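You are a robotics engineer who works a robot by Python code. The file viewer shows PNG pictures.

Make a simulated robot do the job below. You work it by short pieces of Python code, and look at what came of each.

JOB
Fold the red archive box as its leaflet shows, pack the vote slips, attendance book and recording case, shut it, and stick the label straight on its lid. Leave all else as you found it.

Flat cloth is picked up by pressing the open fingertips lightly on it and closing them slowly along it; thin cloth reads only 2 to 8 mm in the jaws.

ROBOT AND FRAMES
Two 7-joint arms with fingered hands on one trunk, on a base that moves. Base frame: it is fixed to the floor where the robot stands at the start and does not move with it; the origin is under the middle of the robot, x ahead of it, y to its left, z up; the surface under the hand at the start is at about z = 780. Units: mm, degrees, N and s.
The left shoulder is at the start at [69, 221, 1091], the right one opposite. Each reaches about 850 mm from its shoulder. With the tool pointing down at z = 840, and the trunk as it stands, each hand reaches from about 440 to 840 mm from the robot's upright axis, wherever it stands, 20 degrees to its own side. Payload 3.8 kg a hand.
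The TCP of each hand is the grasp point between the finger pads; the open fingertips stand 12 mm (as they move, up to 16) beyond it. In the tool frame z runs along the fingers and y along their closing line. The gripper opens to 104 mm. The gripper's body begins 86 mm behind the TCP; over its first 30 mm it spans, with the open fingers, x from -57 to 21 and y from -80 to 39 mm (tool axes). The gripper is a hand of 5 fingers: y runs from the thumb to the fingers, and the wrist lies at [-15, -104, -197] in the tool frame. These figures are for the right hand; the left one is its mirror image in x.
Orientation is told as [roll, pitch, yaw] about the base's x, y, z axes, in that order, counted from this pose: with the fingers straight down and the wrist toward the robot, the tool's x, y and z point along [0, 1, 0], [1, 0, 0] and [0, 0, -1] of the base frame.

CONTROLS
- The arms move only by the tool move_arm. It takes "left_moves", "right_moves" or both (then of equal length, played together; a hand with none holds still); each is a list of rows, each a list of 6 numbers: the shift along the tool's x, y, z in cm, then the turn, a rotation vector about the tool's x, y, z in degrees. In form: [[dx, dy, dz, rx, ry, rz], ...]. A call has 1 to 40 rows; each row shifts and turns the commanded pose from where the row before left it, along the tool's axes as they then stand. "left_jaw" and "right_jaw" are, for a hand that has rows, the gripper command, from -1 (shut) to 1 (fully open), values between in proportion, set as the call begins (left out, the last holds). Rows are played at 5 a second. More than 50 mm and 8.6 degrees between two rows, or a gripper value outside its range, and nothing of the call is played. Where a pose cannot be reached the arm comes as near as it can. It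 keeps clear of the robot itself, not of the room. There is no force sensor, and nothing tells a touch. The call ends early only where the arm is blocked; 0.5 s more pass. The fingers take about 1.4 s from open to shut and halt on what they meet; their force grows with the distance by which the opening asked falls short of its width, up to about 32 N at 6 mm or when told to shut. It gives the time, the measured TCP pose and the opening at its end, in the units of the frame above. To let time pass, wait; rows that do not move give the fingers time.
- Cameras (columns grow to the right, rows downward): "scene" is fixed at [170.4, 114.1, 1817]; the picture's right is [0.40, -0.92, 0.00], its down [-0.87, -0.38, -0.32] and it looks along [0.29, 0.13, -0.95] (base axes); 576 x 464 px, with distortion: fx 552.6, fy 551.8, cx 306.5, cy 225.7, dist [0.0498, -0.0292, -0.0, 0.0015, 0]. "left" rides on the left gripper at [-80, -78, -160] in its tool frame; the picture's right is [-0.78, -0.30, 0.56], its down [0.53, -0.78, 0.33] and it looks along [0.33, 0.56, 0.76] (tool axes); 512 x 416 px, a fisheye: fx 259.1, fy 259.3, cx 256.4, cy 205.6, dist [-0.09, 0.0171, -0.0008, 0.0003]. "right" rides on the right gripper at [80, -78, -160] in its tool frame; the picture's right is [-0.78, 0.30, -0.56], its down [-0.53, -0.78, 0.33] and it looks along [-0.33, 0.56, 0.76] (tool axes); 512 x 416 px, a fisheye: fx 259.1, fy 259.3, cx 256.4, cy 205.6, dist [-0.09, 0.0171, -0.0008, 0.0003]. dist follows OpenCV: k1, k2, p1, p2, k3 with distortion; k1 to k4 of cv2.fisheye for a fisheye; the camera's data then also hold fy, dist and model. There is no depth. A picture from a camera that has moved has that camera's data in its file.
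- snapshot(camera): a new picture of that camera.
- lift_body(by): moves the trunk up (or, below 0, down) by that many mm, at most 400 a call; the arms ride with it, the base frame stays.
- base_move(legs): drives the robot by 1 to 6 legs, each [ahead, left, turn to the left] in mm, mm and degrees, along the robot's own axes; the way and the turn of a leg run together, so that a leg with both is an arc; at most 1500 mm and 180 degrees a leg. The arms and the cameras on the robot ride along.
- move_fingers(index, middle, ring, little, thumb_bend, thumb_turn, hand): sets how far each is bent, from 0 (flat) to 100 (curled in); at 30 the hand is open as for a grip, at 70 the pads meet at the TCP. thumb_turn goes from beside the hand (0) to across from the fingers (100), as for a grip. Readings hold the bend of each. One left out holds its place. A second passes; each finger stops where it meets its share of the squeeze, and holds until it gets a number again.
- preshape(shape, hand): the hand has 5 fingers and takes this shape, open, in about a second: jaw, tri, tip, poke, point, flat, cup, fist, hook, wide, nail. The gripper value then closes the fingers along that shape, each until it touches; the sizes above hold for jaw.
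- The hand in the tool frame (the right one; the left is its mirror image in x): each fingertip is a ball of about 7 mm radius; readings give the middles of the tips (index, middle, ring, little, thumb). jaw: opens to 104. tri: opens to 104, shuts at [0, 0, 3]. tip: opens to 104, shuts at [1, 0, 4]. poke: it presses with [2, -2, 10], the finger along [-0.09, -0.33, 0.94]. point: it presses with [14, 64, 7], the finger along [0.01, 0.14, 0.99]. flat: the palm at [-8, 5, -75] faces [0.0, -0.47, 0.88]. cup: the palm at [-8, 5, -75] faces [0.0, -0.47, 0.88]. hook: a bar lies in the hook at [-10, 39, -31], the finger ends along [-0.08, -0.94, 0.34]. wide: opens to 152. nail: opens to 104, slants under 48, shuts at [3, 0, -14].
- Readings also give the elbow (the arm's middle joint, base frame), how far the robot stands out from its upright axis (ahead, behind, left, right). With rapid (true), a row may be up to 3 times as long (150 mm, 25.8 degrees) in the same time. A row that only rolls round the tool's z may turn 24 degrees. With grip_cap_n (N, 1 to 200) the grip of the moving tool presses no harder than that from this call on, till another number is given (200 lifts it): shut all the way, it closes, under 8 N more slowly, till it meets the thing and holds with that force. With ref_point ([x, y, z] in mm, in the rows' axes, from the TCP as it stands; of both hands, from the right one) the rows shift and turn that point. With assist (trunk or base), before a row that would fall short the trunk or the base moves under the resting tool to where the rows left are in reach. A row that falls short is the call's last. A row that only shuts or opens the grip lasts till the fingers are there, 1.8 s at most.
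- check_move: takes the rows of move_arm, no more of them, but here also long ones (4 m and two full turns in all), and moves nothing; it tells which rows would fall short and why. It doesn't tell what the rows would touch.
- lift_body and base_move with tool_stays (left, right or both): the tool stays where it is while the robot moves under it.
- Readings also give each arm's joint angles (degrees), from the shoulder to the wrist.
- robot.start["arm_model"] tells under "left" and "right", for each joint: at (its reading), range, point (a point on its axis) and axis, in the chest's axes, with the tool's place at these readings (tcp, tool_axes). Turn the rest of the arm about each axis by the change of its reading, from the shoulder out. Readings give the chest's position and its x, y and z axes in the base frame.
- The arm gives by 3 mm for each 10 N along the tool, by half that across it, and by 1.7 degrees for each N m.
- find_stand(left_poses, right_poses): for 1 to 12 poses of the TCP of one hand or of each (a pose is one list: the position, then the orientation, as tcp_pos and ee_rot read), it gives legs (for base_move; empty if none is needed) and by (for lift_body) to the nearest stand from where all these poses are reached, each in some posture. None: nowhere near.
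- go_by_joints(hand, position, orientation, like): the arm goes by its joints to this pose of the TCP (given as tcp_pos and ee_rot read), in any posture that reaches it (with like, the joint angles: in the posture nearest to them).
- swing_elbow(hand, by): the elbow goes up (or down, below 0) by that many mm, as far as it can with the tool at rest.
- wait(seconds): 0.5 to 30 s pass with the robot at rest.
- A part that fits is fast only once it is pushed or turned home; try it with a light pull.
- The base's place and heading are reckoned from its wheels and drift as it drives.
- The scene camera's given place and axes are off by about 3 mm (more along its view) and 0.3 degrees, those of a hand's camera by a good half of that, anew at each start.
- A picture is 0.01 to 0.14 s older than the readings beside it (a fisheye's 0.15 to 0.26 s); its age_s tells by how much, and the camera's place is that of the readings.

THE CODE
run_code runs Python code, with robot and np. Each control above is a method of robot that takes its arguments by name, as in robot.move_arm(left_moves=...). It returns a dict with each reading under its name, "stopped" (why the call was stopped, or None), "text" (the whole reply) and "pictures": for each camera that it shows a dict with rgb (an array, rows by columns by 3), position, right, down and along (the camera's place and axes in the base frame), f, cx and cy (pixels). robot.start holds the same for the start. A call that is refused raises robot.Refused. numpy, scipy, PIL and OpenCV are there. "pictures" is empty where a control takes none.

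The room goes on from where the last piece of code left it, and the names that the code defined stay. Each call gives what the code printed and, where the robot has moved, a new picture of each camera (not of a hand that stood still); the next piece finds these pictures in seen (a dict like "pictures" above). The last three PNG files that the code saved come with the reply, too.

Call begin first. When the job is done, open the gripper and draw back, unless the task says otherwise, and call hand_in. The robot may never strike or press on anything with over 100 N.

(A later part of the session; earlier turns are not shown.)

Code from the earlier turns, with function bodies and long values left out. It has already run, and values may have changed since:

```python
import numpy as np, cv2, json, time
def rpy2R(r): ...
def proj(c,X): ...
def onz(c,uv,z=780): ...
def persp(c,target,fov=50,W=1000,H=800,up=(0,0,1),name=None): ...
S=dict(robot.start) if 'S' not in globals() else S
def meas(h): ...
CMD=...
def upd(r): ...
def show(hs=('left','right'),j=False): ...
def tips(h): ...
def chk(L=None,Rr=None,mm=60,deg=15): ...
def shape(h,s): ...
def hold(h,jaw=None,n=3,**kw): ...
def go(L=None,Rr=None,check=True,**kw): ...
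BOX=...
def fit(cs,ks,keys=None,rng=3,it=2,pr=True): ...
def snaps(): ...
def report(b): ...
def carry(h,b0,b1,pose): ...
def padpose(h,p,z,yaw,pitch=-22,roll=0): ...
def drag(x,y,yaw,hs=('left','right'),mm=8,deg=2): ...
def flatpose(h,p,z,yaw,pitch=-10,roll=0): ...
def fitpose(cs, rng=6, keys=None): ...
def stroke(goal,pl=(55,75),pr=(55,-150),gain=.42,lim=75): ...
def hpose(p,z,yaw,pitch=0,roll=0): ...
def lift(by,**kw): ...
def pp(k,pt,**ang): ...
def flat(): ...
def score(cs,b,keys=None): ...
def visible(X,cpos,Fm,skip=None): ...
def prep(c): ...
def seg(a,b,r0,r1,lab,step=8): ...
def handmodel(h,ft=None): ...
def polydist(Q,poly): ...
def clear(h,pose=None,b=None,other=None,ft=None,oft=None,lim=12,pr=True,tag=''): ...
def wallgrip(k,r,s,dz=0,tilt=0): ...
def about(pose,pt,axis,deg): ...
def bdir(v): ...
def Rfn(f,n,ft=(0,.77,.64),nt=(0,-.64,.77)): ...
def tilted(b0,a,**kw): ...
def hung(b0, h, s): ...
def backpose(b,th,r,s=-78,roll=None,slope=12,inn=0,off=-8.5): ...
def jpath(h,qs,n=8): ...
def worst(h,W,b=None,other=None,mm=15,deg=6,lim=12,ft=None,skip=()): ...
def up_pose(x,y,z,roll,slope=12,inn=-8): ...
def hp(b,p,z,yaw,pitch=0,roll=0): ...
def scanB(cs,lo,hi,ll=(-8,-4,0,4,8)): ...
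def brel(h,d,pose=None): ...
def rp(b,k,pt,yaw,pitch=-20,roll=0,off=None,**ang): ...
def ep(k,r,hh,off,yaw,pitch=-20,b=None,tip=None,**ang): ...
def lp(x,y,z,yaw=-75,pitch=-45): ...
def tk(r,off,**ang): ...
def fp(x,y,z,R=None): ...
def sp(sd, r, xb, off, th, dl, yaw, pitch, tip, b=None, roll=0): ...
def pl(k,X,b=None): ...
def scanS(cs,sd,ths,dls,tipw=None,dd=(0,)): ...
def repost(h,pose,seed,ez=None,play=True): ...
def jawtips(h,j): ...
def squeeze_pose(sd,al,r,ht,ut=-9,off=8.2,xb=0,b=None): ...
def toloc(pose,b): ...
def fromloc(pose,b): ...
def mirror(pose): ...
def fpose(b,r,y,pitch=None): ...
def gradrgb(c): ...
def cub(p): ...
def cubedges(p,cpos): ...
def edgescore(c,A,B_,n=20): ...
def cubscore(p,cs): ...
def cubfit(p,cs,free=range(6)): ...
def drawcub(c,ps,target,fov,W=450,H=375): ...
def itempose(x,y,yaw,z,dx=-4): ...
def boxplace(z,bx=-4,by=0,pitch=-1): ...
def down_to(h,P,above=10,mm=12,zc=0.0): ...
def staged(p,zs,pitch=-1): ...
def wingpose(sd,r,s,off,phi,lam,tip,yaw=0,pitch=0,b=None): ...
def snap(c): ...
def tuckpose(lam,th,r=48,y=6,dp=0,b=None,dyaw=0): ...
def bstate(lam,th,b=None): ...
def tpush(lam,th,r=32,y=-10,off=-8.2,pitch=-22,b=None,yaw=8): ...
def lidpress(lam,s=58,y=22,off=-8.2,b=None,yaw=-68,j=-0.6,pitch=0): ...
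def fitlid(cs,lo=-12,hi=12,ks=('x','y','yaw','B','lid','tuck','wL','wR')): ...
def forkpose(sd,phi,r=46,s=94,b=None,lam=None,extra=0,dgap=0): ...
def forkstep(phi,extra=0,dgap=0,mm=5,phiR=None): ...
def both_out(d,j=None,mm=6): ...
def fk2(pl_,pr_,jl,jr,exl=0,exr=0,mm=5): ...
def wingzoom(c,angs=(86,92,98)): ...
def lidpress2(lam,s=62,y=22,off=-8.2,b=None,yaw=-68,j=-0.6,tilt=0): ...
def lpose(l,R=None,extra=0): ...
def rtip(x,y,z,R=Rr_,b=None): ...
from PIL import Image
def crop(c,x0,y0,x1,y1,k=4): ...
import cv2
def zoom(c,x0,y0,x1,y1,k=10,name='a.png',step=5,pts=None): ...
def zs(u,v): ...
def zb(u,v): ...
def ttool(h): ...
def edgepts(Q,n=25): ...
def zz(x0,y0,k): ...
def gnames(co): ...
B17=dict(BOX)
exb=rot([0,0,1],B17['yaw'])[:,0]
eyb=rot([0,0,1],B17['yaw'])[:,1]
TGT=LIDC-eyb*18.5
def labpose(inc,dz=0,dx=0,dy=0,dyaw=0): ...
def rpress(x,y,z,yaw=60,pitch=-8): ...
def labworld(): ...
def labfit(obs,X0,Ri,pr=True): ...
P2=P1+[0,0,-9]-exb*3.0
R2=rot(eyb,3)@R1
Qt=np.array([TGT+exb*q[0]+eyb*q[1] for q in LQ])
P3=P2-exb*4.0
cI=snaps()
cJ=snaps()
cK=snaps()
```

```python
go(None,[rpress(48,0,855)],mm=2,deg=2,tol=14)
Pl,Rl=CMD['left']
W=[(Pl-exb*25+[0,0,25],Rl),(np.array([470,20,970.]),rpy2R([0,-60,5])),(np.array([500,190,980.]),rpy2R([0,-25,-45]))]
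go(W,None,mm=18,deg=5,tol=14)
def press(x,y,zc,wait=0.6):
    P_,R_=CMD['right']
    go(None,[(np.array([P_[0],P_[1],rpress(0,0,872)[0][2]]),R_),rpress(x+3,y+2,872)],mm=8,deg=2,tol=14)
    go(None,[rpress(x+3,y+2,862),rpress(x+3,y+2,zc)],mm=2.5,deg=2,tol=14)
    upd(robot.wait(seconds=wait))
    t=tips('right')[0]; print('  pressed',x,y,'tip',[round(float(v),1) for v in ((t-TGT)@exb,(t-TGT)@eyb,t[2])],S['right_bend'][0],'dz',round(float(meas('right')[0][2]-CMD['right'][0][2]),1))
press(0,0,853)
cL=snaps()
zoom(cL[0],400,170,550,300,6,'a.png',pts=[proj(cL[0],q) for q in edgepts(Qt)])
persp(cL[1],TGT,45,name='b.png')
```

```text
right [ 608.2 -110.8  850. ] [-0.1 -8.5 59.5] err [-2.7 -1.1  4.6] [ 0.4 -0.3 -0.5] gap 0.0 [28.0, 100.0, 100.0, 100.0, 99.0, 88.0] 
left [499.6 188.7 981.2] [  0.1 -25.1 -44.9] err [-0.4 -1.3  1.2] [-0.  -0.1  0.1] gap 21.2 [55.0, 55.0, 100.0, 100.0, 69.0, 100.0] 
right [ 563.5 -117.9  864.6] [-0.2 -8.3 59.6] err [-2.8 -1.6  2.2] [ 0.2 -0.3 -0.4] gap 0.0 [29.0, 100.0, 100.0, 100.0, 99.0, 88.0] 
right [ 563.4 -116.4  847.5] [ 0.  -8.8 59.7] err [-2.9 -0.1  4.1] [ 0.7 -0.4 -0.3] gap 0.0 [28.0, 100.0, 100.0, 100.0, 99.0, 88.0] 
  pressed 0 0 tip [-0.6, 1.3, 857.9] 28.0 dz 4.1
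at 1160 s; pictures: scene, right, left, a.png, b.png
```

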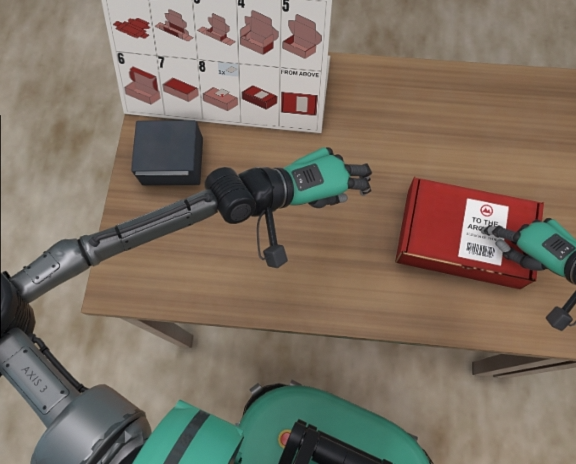

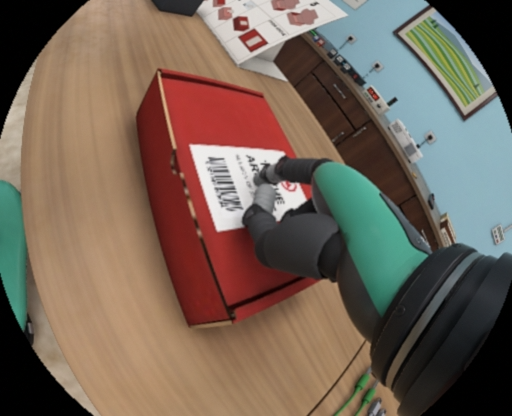

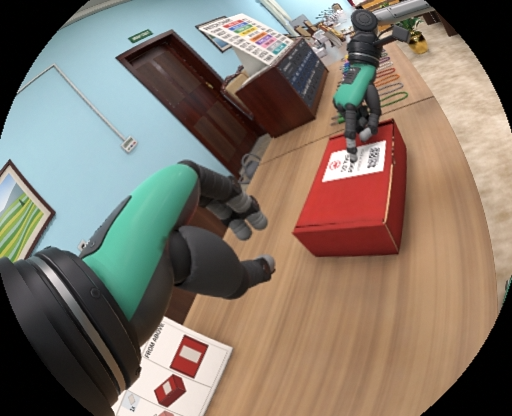

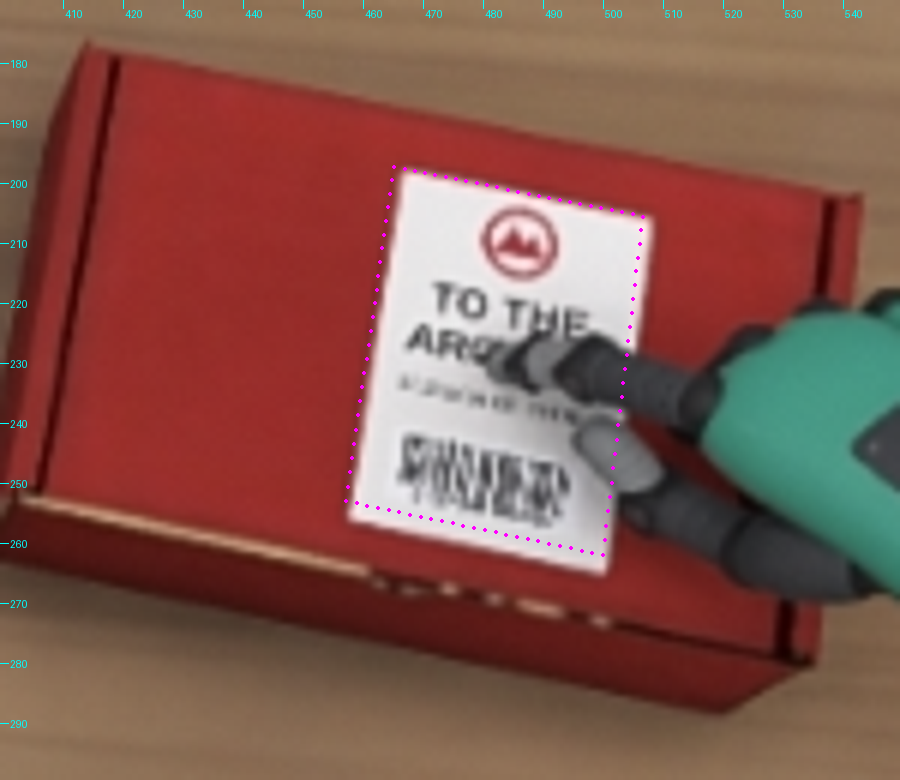

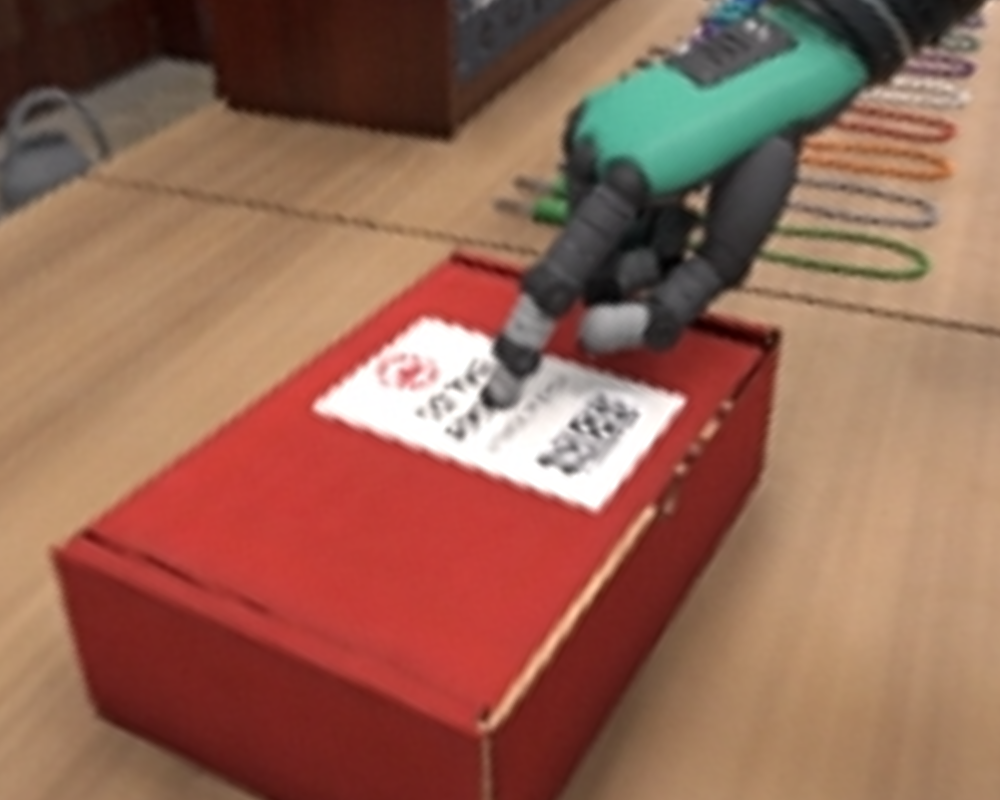

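```python
for x,y,zc in [(-40,0,850),(-44,26,850),(-44,-26,850),(0,-26,851.5),(42,-26,853),(42,26,853),(0,26,851.5),(0,0,850)]:
    press(x,y,zc,0.6)
P_,R_=CMD['right']
go(None,[(P_+[0,0,25],R_),rpress(0,-90,920)],mm=8,deg=2,tol=14)
cM=snaps()
zoom(cM[0],400,170,550,300,6,'a.png',pts=[proj(cM[0],q) for q in edgepts(Qt)])
persp(cM[2],TGT,60,name='b.png')
```

```text
right [ 523.8 -124.5  865.7] [-0.1 -8.4 59.6] err [-3.2 -0.6  3.3] [ 0.3 -0.3 -0.4] gap 0.0 [29.0, 100.0, 100.0, 100.0, 99.0, 88.0] 
right [ 524.2 -124.   845.7] [ 0.1 -9.3 59.7] err [-2.8 -0.1  5.3] [ 1.2 -0.6 -0.3] gap 0.0 [28.0, 100.0, 100.0, 100.0, 99.0, 88.0] 
  pressed -40 0 tip [-40.2, 1.9, 856.0] 28.0 dz 5.5
right [ 516.6 -100.1  863.4] [-0.2 -8.  59.8] err [-1.6 -0.9  1. ] [-0.1 -0.2 -0.2] gap 95.9 [29.0, 100.0, 100.0, 100.0, 99.0, 88.0] 
right [515.5 -98.7 846.8] [-0.2 -9.  59.7] err [-2.7  0.5  6.4] [ 0.8 -0.7 -0.3] gap 0.0 [28.0, 100.0, 100.0, 100.0, 99.0, 88.0] 
  pressed -44 26 tip [-43.7, 28.5, 857.4] 28.0 dz 6.5
right [ 526.1 -150.   864.6] [-0.1 -8.  59.8] err [-2.   0.2  2.2] [-0.  -0.1 -0.2] gap 0.0 [29.0, 100.0, 100.0, 100.0, 99.0, 88.0] 
right [ 527.  -149.7  846.4] [-0.2 -8.9 59.9] err [-1.1  0.5  6. ] [ 0.7 -0.6 -0.1] gap 96.1 [28.0, 100.0, 100.0, 100.0, 99.0, 88.0] 
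  pressed -44 -26 tip [-42.0, -23.7, 857.5] 28.0 dz 6.0
right [ 569.6 -141.3  864.6] [-0.1 -8.  59.9] err [-1.7  0.5  2.2] [-0.  -0.1 -0.1] gap 0.0 [29.0, 100.0, 100.0, 100.0, 99.0, 88.0] 
right [ 569.7 -141.7  847.4] [-0.1 -8.8 59.8] err [-1.6  0.1  5.5] [ 0.6 -0.5 -0.2] gap 0.0 [28.0, 100.0, 100.0, 100.0, 99.0, 88.0] 
  pressed 0 -26 tip [0.6, -24.1, 857.9] 28.0 dz 5.9
right [ 611.1 -134.8  863.9] [-0.3 -8.  59.9] err [-1.4 -1.   1.5] [-0.1 -0.3 -0.1] gap 96.0 [29.0, 100.0, 100.0, 100.0, 99.0, 88.0] 
right [ 611.2 -135.   849. ] [ 0.  -9.  59.8] err [-1.3 -1.2  5.6] [ 0.9 -0.5 -0.2] gap 0.0 [27.0, 100.0, 100.0, 100.0, 99.0, 88.0] 
  pressed 42 -26 tip [43.9, -24.3, 860.3] 27.0 dz 5.8
right [602.8 -82.9 864.9] [-0.2 -7.9 59.7] err [ 0.2 -0.1  2.5] [-0.2 -0.1 -0.3] gap 0.0 [29.0, 100.0, 100.0, 100.0, 99.0, 88.0] 
right [601.3 -83.1 849.8] [-0.1 -8.7 59.9] err [-1.3 -0.3  6.4] [ 0.6 -0.4 -0.1] gap 0.0 [28.0, 100.0, 100.0, 100.0, 99.0, 88.0] 
  pressed 42 26 tip [43.3, 27.2, 859.8] 28.0 dz 6.7
right [561.1 -89.2 864.5] [-0.3 -8.  59.8] err [-0.3  1.6  2.1] [-0.1 -0.3 -0.2] gap 96.1 [29.0, 100.0, 100.0, 100.0, 99.0, 88.0] 
right [561.4 -90.6 848.1] [-0.1 -9.  59.7] err [0.  0.2 6.2] [ 0.8 -0.6 -0.3] gap 96.1 [28.0, 100.0, 100.0, 100.0, 99.0, 88.0] 
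  pressed 0 26 tip [2.7, 27.4, 858.8] 29.0 dz 6.6
right [ 565.5 -114.4  864.5] [-0.2 -8.  59.8] err [-0.8  1.9  2.1] [-0.1 -0.2 -0.2] gap 96.1 [29.0, 100.0, 100.0, 100.0, 99.0, 88.0] 
right [ 565.9 -113.9  847.3] [-0.2 -9.3 60. ] err [-0.4  2.4  6.9] [ 1.  -0.8 -0. ] gap 0.0 [28.0, 100.0, 100.0, 100.0, 99.0, 88.0] 
  pressed 0 0 tip [2.0, 3.6, 857.1] 28.0 dz 7.0
right [ 581.1 -206.9  913.4] [-0.2 -8.  59.8] err [0.2 0.3 3. ] [-0.1 -0.2 -0.2] gap 0.0 [29.0, 100.0, 100.0, 100.0, 99.0, 88.0]
at 1203 s; pictures: scene, right, a.png, b.png
```

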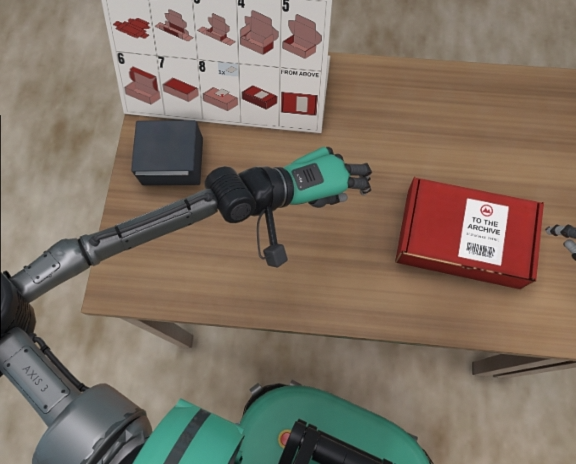

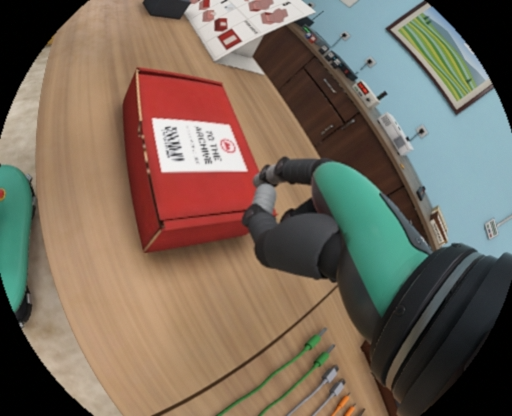

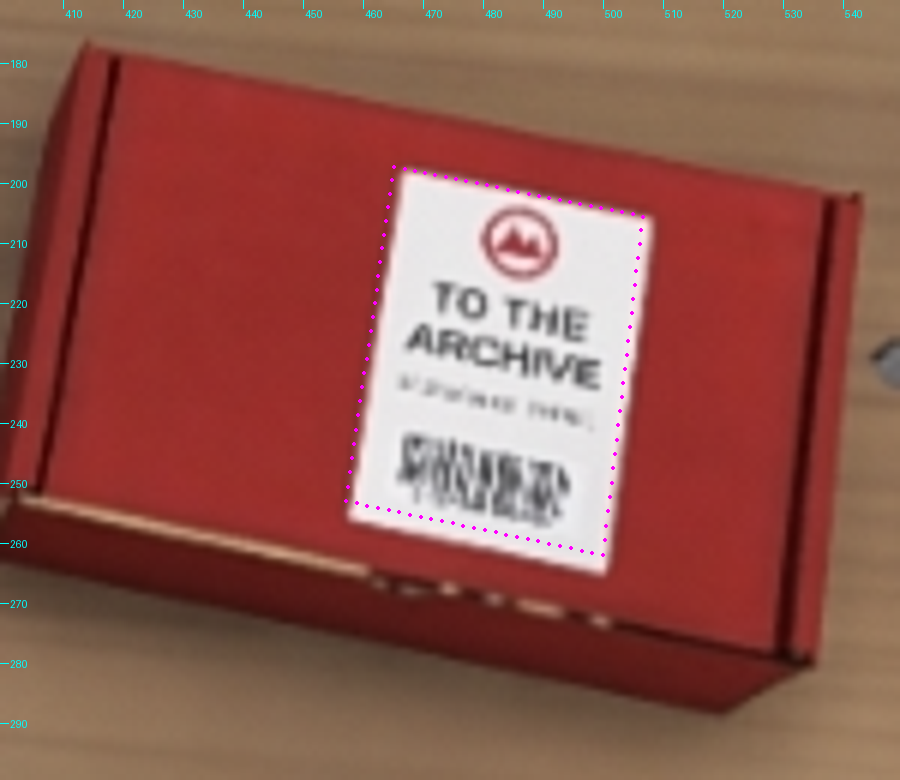

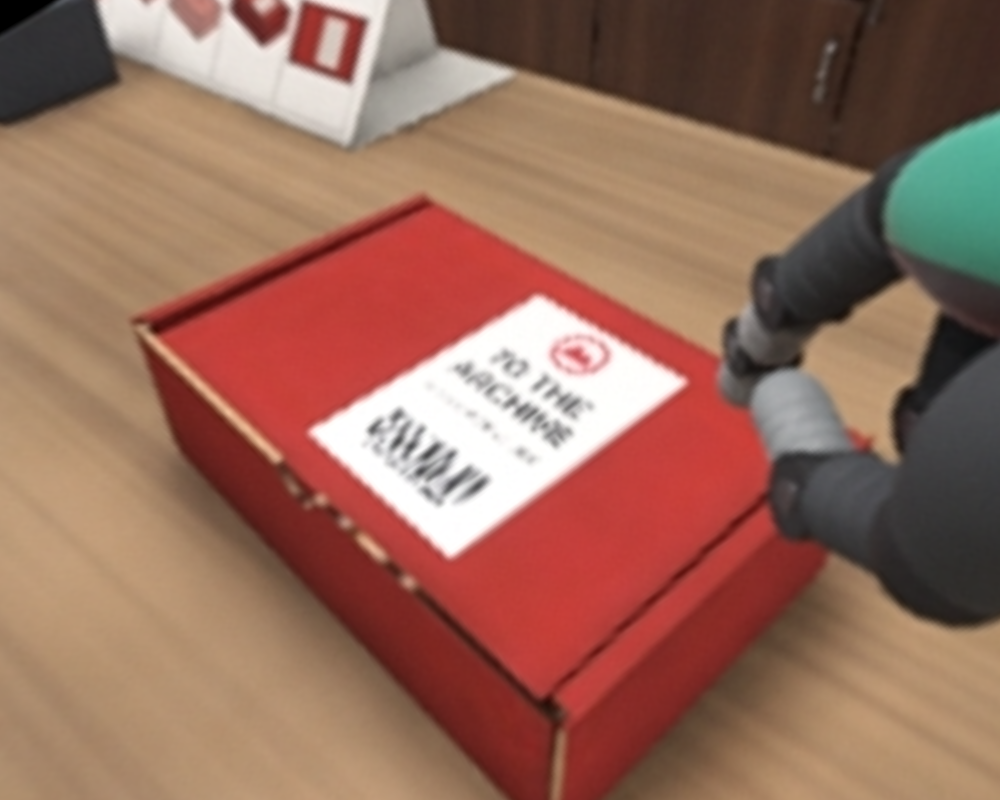

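```python
go(None,[rpress(-5,0,900),rpress(-5,0,866)],mm=8,deg=2,tol=14)
go(None,[rpress(-5,0,855.5)],mm=2,deg=2,tol=14)
t=tips('right')[0]; print('tip',[round(float(v),1) for v in ((t-TGT)@exb,(t-TGT)@eyb,t[2])],'dz',round(float(meas('right')[0][2]-CMD['right'][0][2]),1))
go(None,[rpress(4,0,855.8)],mm=1.5,deg=2,tol=14)
t=tips('right')[0]; print('tip',[round(float(v),1) for v in ((t-TGT)@exb,(t-TGT)@eyb,t[2])],'dz',round(float(meas('right')[0][2]-CMD['right'][0][2]),1))
P_,R_=CMD['right']
go(None,[(P_+[0,0,25],R_),rpress(0,-90,920)],mm=8,deg=2,tol=14)
cN=snaps()
def corners(c):
    im=c['rgb'][185:280,445:520].astype(float)
    big=cv2.resize(im,None,fx=8,fy=8,interpolation=cv2.INTER_CUBIC)
    m=(big[...,1]>135).astype(np.uint8); m=cv2.morphologyEx(m,cv2.MORPH_OPEN,np.ones((25,25),np.uint8)) | 0
    m0=(big[...,1]>135).astype(np.uint8); n_,lab,st,_=cv2.connectedComponentsWithStats(m0); k=1+np.argmax(st[1:,4])
    cnt=max(cv2.findContours((lab==k).astype(np.uint8),cv2.RETR_EXTERNAL,cv2.CHAIN_APPROX_NONE)[0],key=len)[:,0,:]
    pts=np.array([onz(c,(445+(u+.5)/8-.5,185+(v+.5)/8-.5),853)[:2] for u,v in cnt[::4]],np.float32)
    return cv2.minAreaRect(pts)
for c in (cM[0],cN[0]):
    BOX.update(B17); fit([c],['x','y','yaw']); print('label',corners(c))
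zoom(cN[0],400,170,550,300,6,'a.png',pts=[proj(cN[0],q) for q in edgepts(Qt)])
```

```text
right [ 558.9 -118.8  857.9] [-0.2 -8.  59.8] err [0.1 1.  1.5] [-0.1 -0.2 -0.2] gap 0.0 [29.0, 100.0, 100.0, 100.0, 99.0, 88.0] 
right [ 559.7 -119.8  850.5] [-0.1 -8.4 59.8] err [0.9 0.  4.6] [ 0.3 -0.3 -0.2] gap 0.0 [28.0, 100.0, 100.0, 100.0, 99.0, 88.0] 
tip [-4.7, -2.0, 859.4] dz 4.6
right [ 567.3 -116.8  849.8] [-0.1 -8.5 60.2] err [-0.4  1.3  3.6] [ 0.4 -0.3  0.2] gap 96.0 [30.0, 100.0, 100.0, 100.0, 99.0, 88.0] 
tip [2.5, -0.5, 858.8] dz 3.6
right [ 579.6 -205.4  911.3] [-0.1 -7.9 59.8] err [-1.3  1.8  0.9] [-0.1 -0.  -0.2] gap 0.0 [29.0, 100.0, 100.0, 100.0, 99.0, 88.0] 
{'x': 581.0, 'y': -38.2, 'yaw': 11.0} 549
label ((581.591552734375, -59.74906921386719), (116.32782745361328, 77.01544952392578), 10.40803337097168)
{'x': 581.0, 'y': -38.2, 'yaw': 11.0} 549
label ((581.5067138671875, -59.80272674560547), (116.31828308105469, 77.10497283935547), 10.483602523803711)
at 1214 s; pictures: scene, a.png
```

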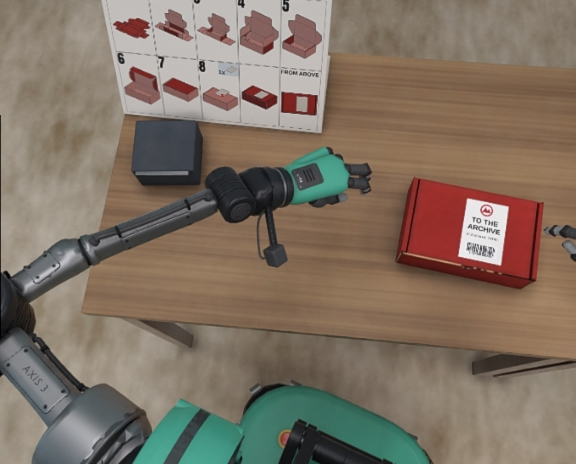

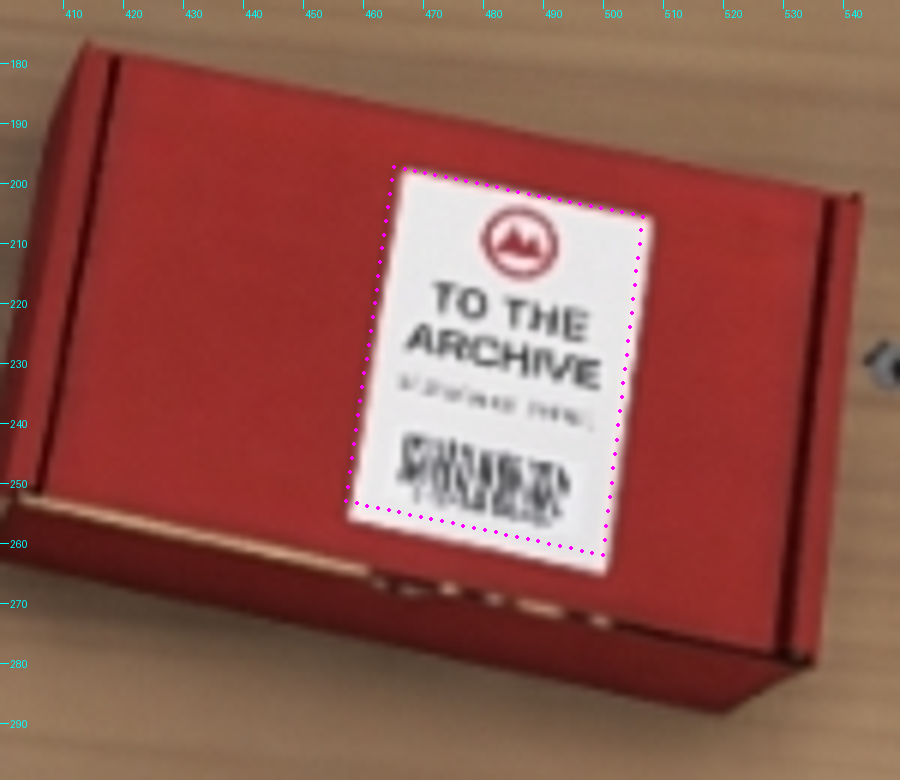

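```python
WL=[(np.array([470,240,1020.]),rpy2R([0,-25,-20])),(np.array([440,270,1030.]),rpy2R([0,-20,0]))]
WR=[(np.array([540,-240,1000.]),rpy2R([0,-15,35])),(np.array([460,-280,1030.]),rpy2R([0,-20,10]))]
chk(WL,WR)
go(WL,WR,mm=20,deg=5,tol=14)
shape('left','jaw'); shape('right','jaw')
hold('left',1.0,4,grip_cap_n=200); hold('right',1.0,4)
upd(robot.wait(seconds=10))
cZ=snaps(); show()
fit([cZ[0],cZ[2]],['x','y','yaw','B','lid','F']); print('label',corners(cZ[0]))
s0=robot.start['pictures']['scene']['rgb']
Image.fromarray(np.hstack([s0,cZ[0]['rgb']])).resize((1728,696),Image.LANCZOS).save('a.png')
persp(cZ[2],TGT,40,name='b.png')
```

```text
4 left hand would fall short: row 4 (row 4: joint 4 at its end (1 is at the shoulder); short by 5.0 mm and 2.0 degrees; the last pose is in reach with the trunk moved by 50.0 mm; with assist the robot looks for a place from which the rows are in reach)
left fingertips at the last pose, as now bent (base frame): [[466.0, 263.0, 1037.0], [466.0, 280.0, 1037.0], [413.0, 294.0, 1092.0], [411.0, 306.0, 1095.0], [432.0, 270.0, 1025.0]]
right fingertips at the last pose, as now bent (base frame): [[515.0, -255.0, 1052.0], [435.0, -293.0, 1082.0], [433.0, -309.0, 1087.0], [433.0, -321.0, 1090.0], [475.0, -259.0, 1067.0]]
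CHECK 8 left hand would fall short: row 8 (row 8: joint 4 at its end (1 is at the shoulder); short by 5.0 mm and 2.0 degrees; the last pose is in reach with the trunk moved by 50.0 mm; with assist the robot looks for a place from which the rows are in reach)
left 
Traceback (most recent call last):
  File "code213", line 4, in <module>
    go(WL,WR,mm=20,deg=5,tol=14)
    ~~^^^^^^^^^^^^^^^^^^^^^^^^^^
Halt: would fall short
at 1214 s; pictures: scene
```

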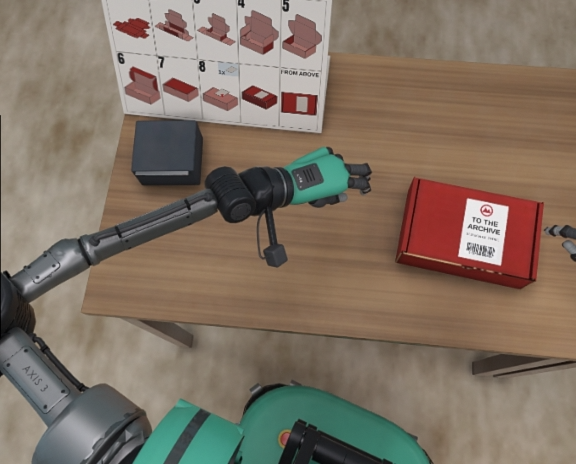

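```python
WL=[(np.array([490,215,1000.]),rpy2R([0,-25,-35])),(np.array([475,240,1020.]),rpy2R([0,-22,-25]))]
WR=[(np.array([540,-240,1000.]),rpy2R([0,-15,35])),(np.array([475,-280,1020.]),rpy2R([0,-20,20]))]
go(WL,WR,mm=20,deg=5,tol=14)
shape('left','jaw'); shape('right','jaw')
hold('left',1.0,4,grip_cap_n=200); hold('right',1.0,4)
upd(robot.wait(seconds=10))
cZ=snaps(); show()
fit([cZ[0],cZ[2]],['x','y','yaw','B','lid','F']); print('label',corners(cZ[0]))
s0=robot.start['pictures']['scene']['rgb']
Image.fromarray(np.hstack([s0,cZ[0]['rgb']])).resize((1728,696),Image.LANCZOS).save('a.png')
persp(cZ[2],TGT,40,name='b.png')
```

```text
left [ 473.9  240.  1021.6] [  0.3 -22.  -25.1] err [-1.1  0.   1.6] [ 0.3 -0.1  0. ] gap 21.2 [55.0, 55.0, 100.0, 100.0, 69.0, 100.0] 
right [ 473.2 -279.8 1020.6] [  0.  -20.1  20. ] err [-1.8  0.2  0.6] [ 0.  -0.1 -0. ] gap 0.0 [29.0, 100.0, 100.0, 100.0, 99.0, 88.0] 
left [ 473.7  240.  1021.6] [  0.3 -22.  -25.1] err [-1.3  0.   1.6] [ 0.3 -0.1  0. ] gap 97.0 [30.0, 30.0, 30.0, 31.0, 33.0, 97.0] 
right [ 473.1 -279.8 1020.6] [  0.  -20.1  20. ] err [-1.9  0.2  0.6] [ 0.  -0.1 -0. ] gap 103.4 [30.0, 30.0, 30.0, 30.0, 30.0, 97.0] 
{'x': 580.9, 'y': -38.2, 'yaw': 11.0, 'B': 92.1, 'lid': 87.1, 'F': 88.7} 1069
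label ((581.4964599609375, -59.81541061401367), (116.36521911621094, 77.12976837158203), 10.468127250671387)
at 1231 s; pictures: scene, right, left, a.png, b.png
```

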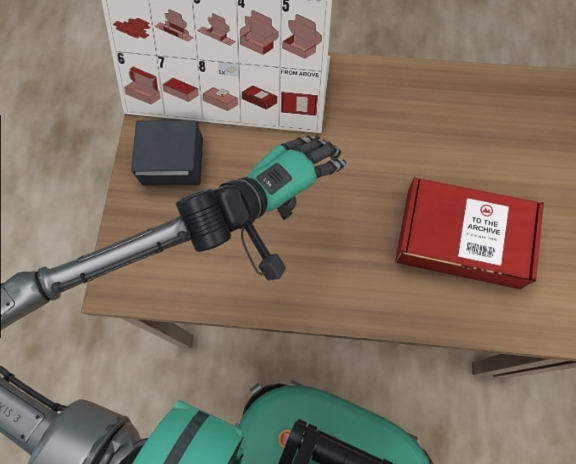

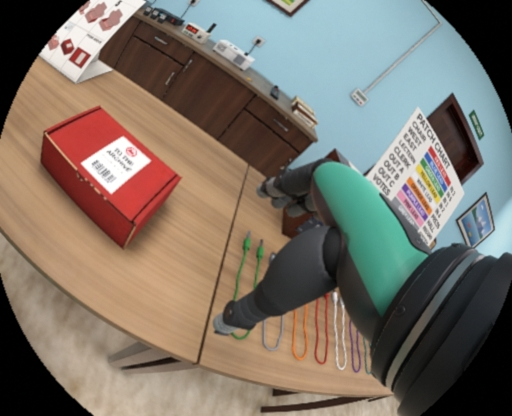

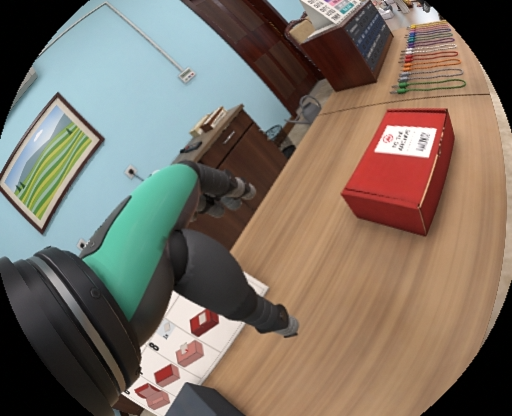

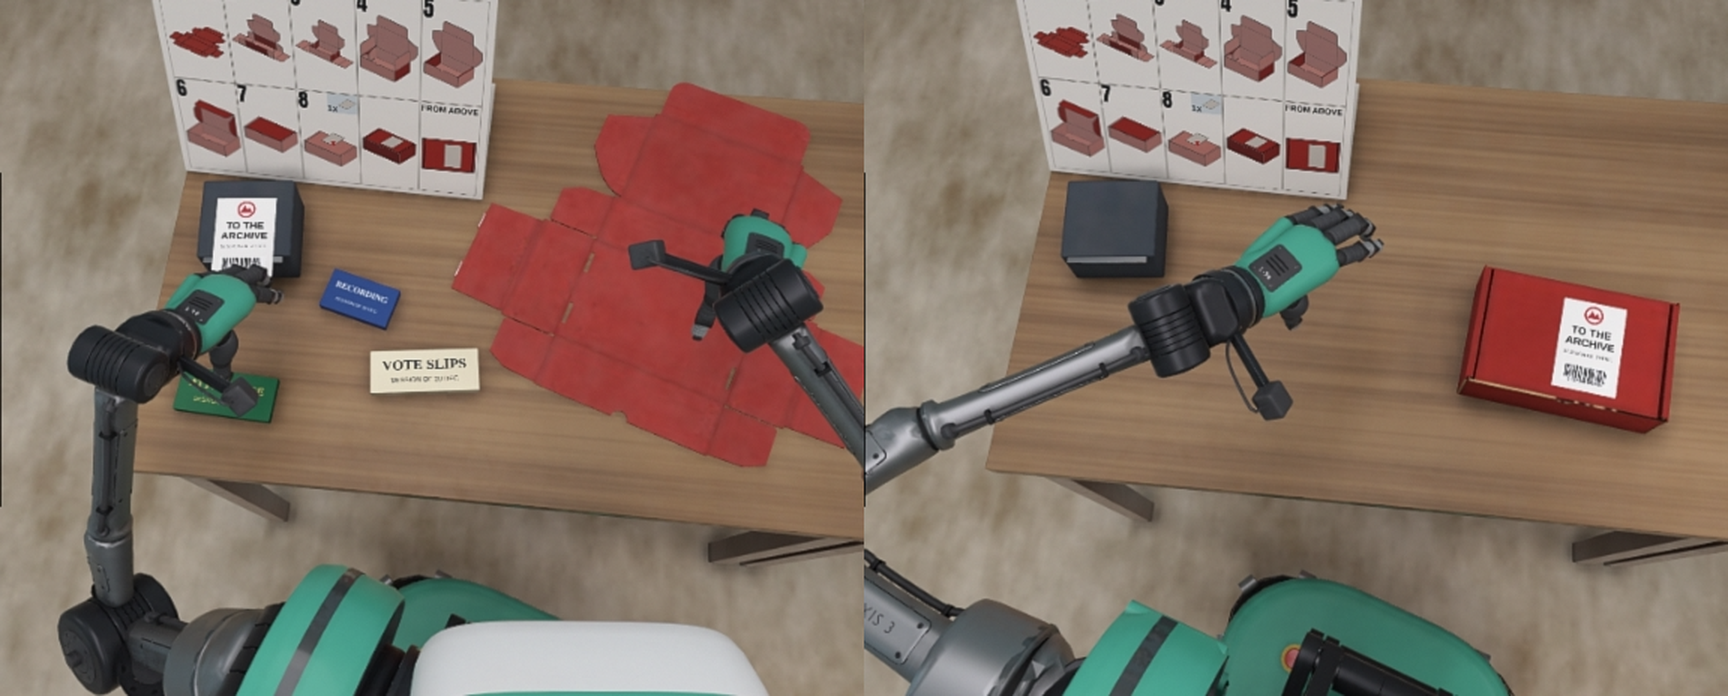

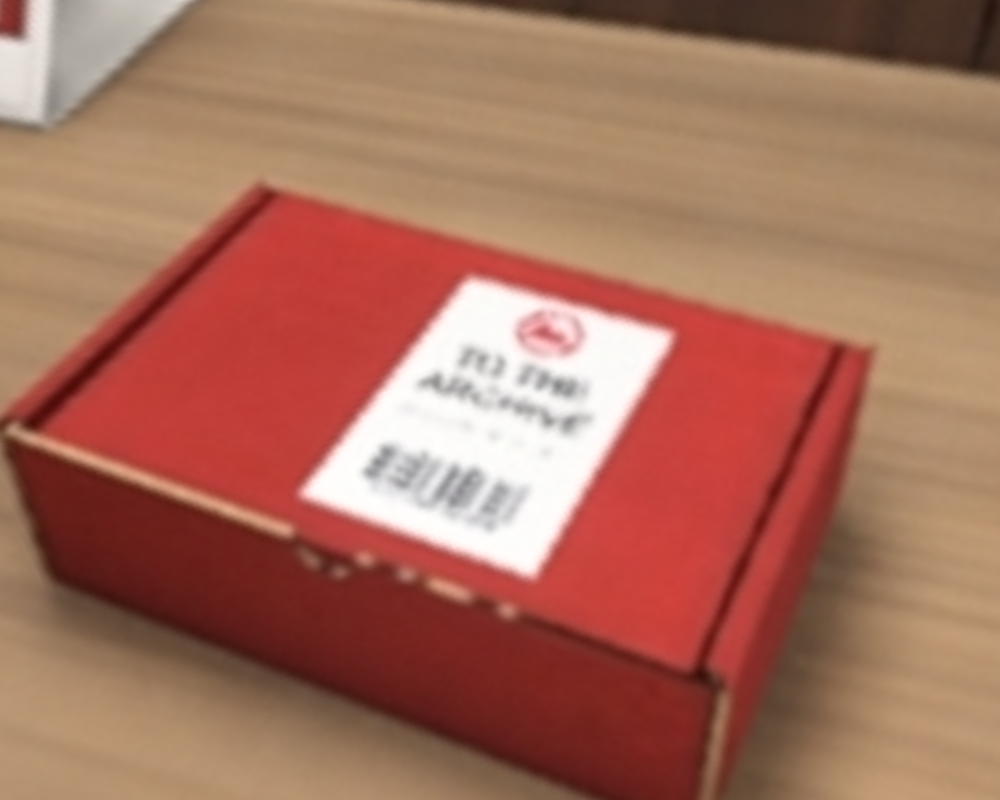

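Request:
hand_in()

```text
Handed in.
```

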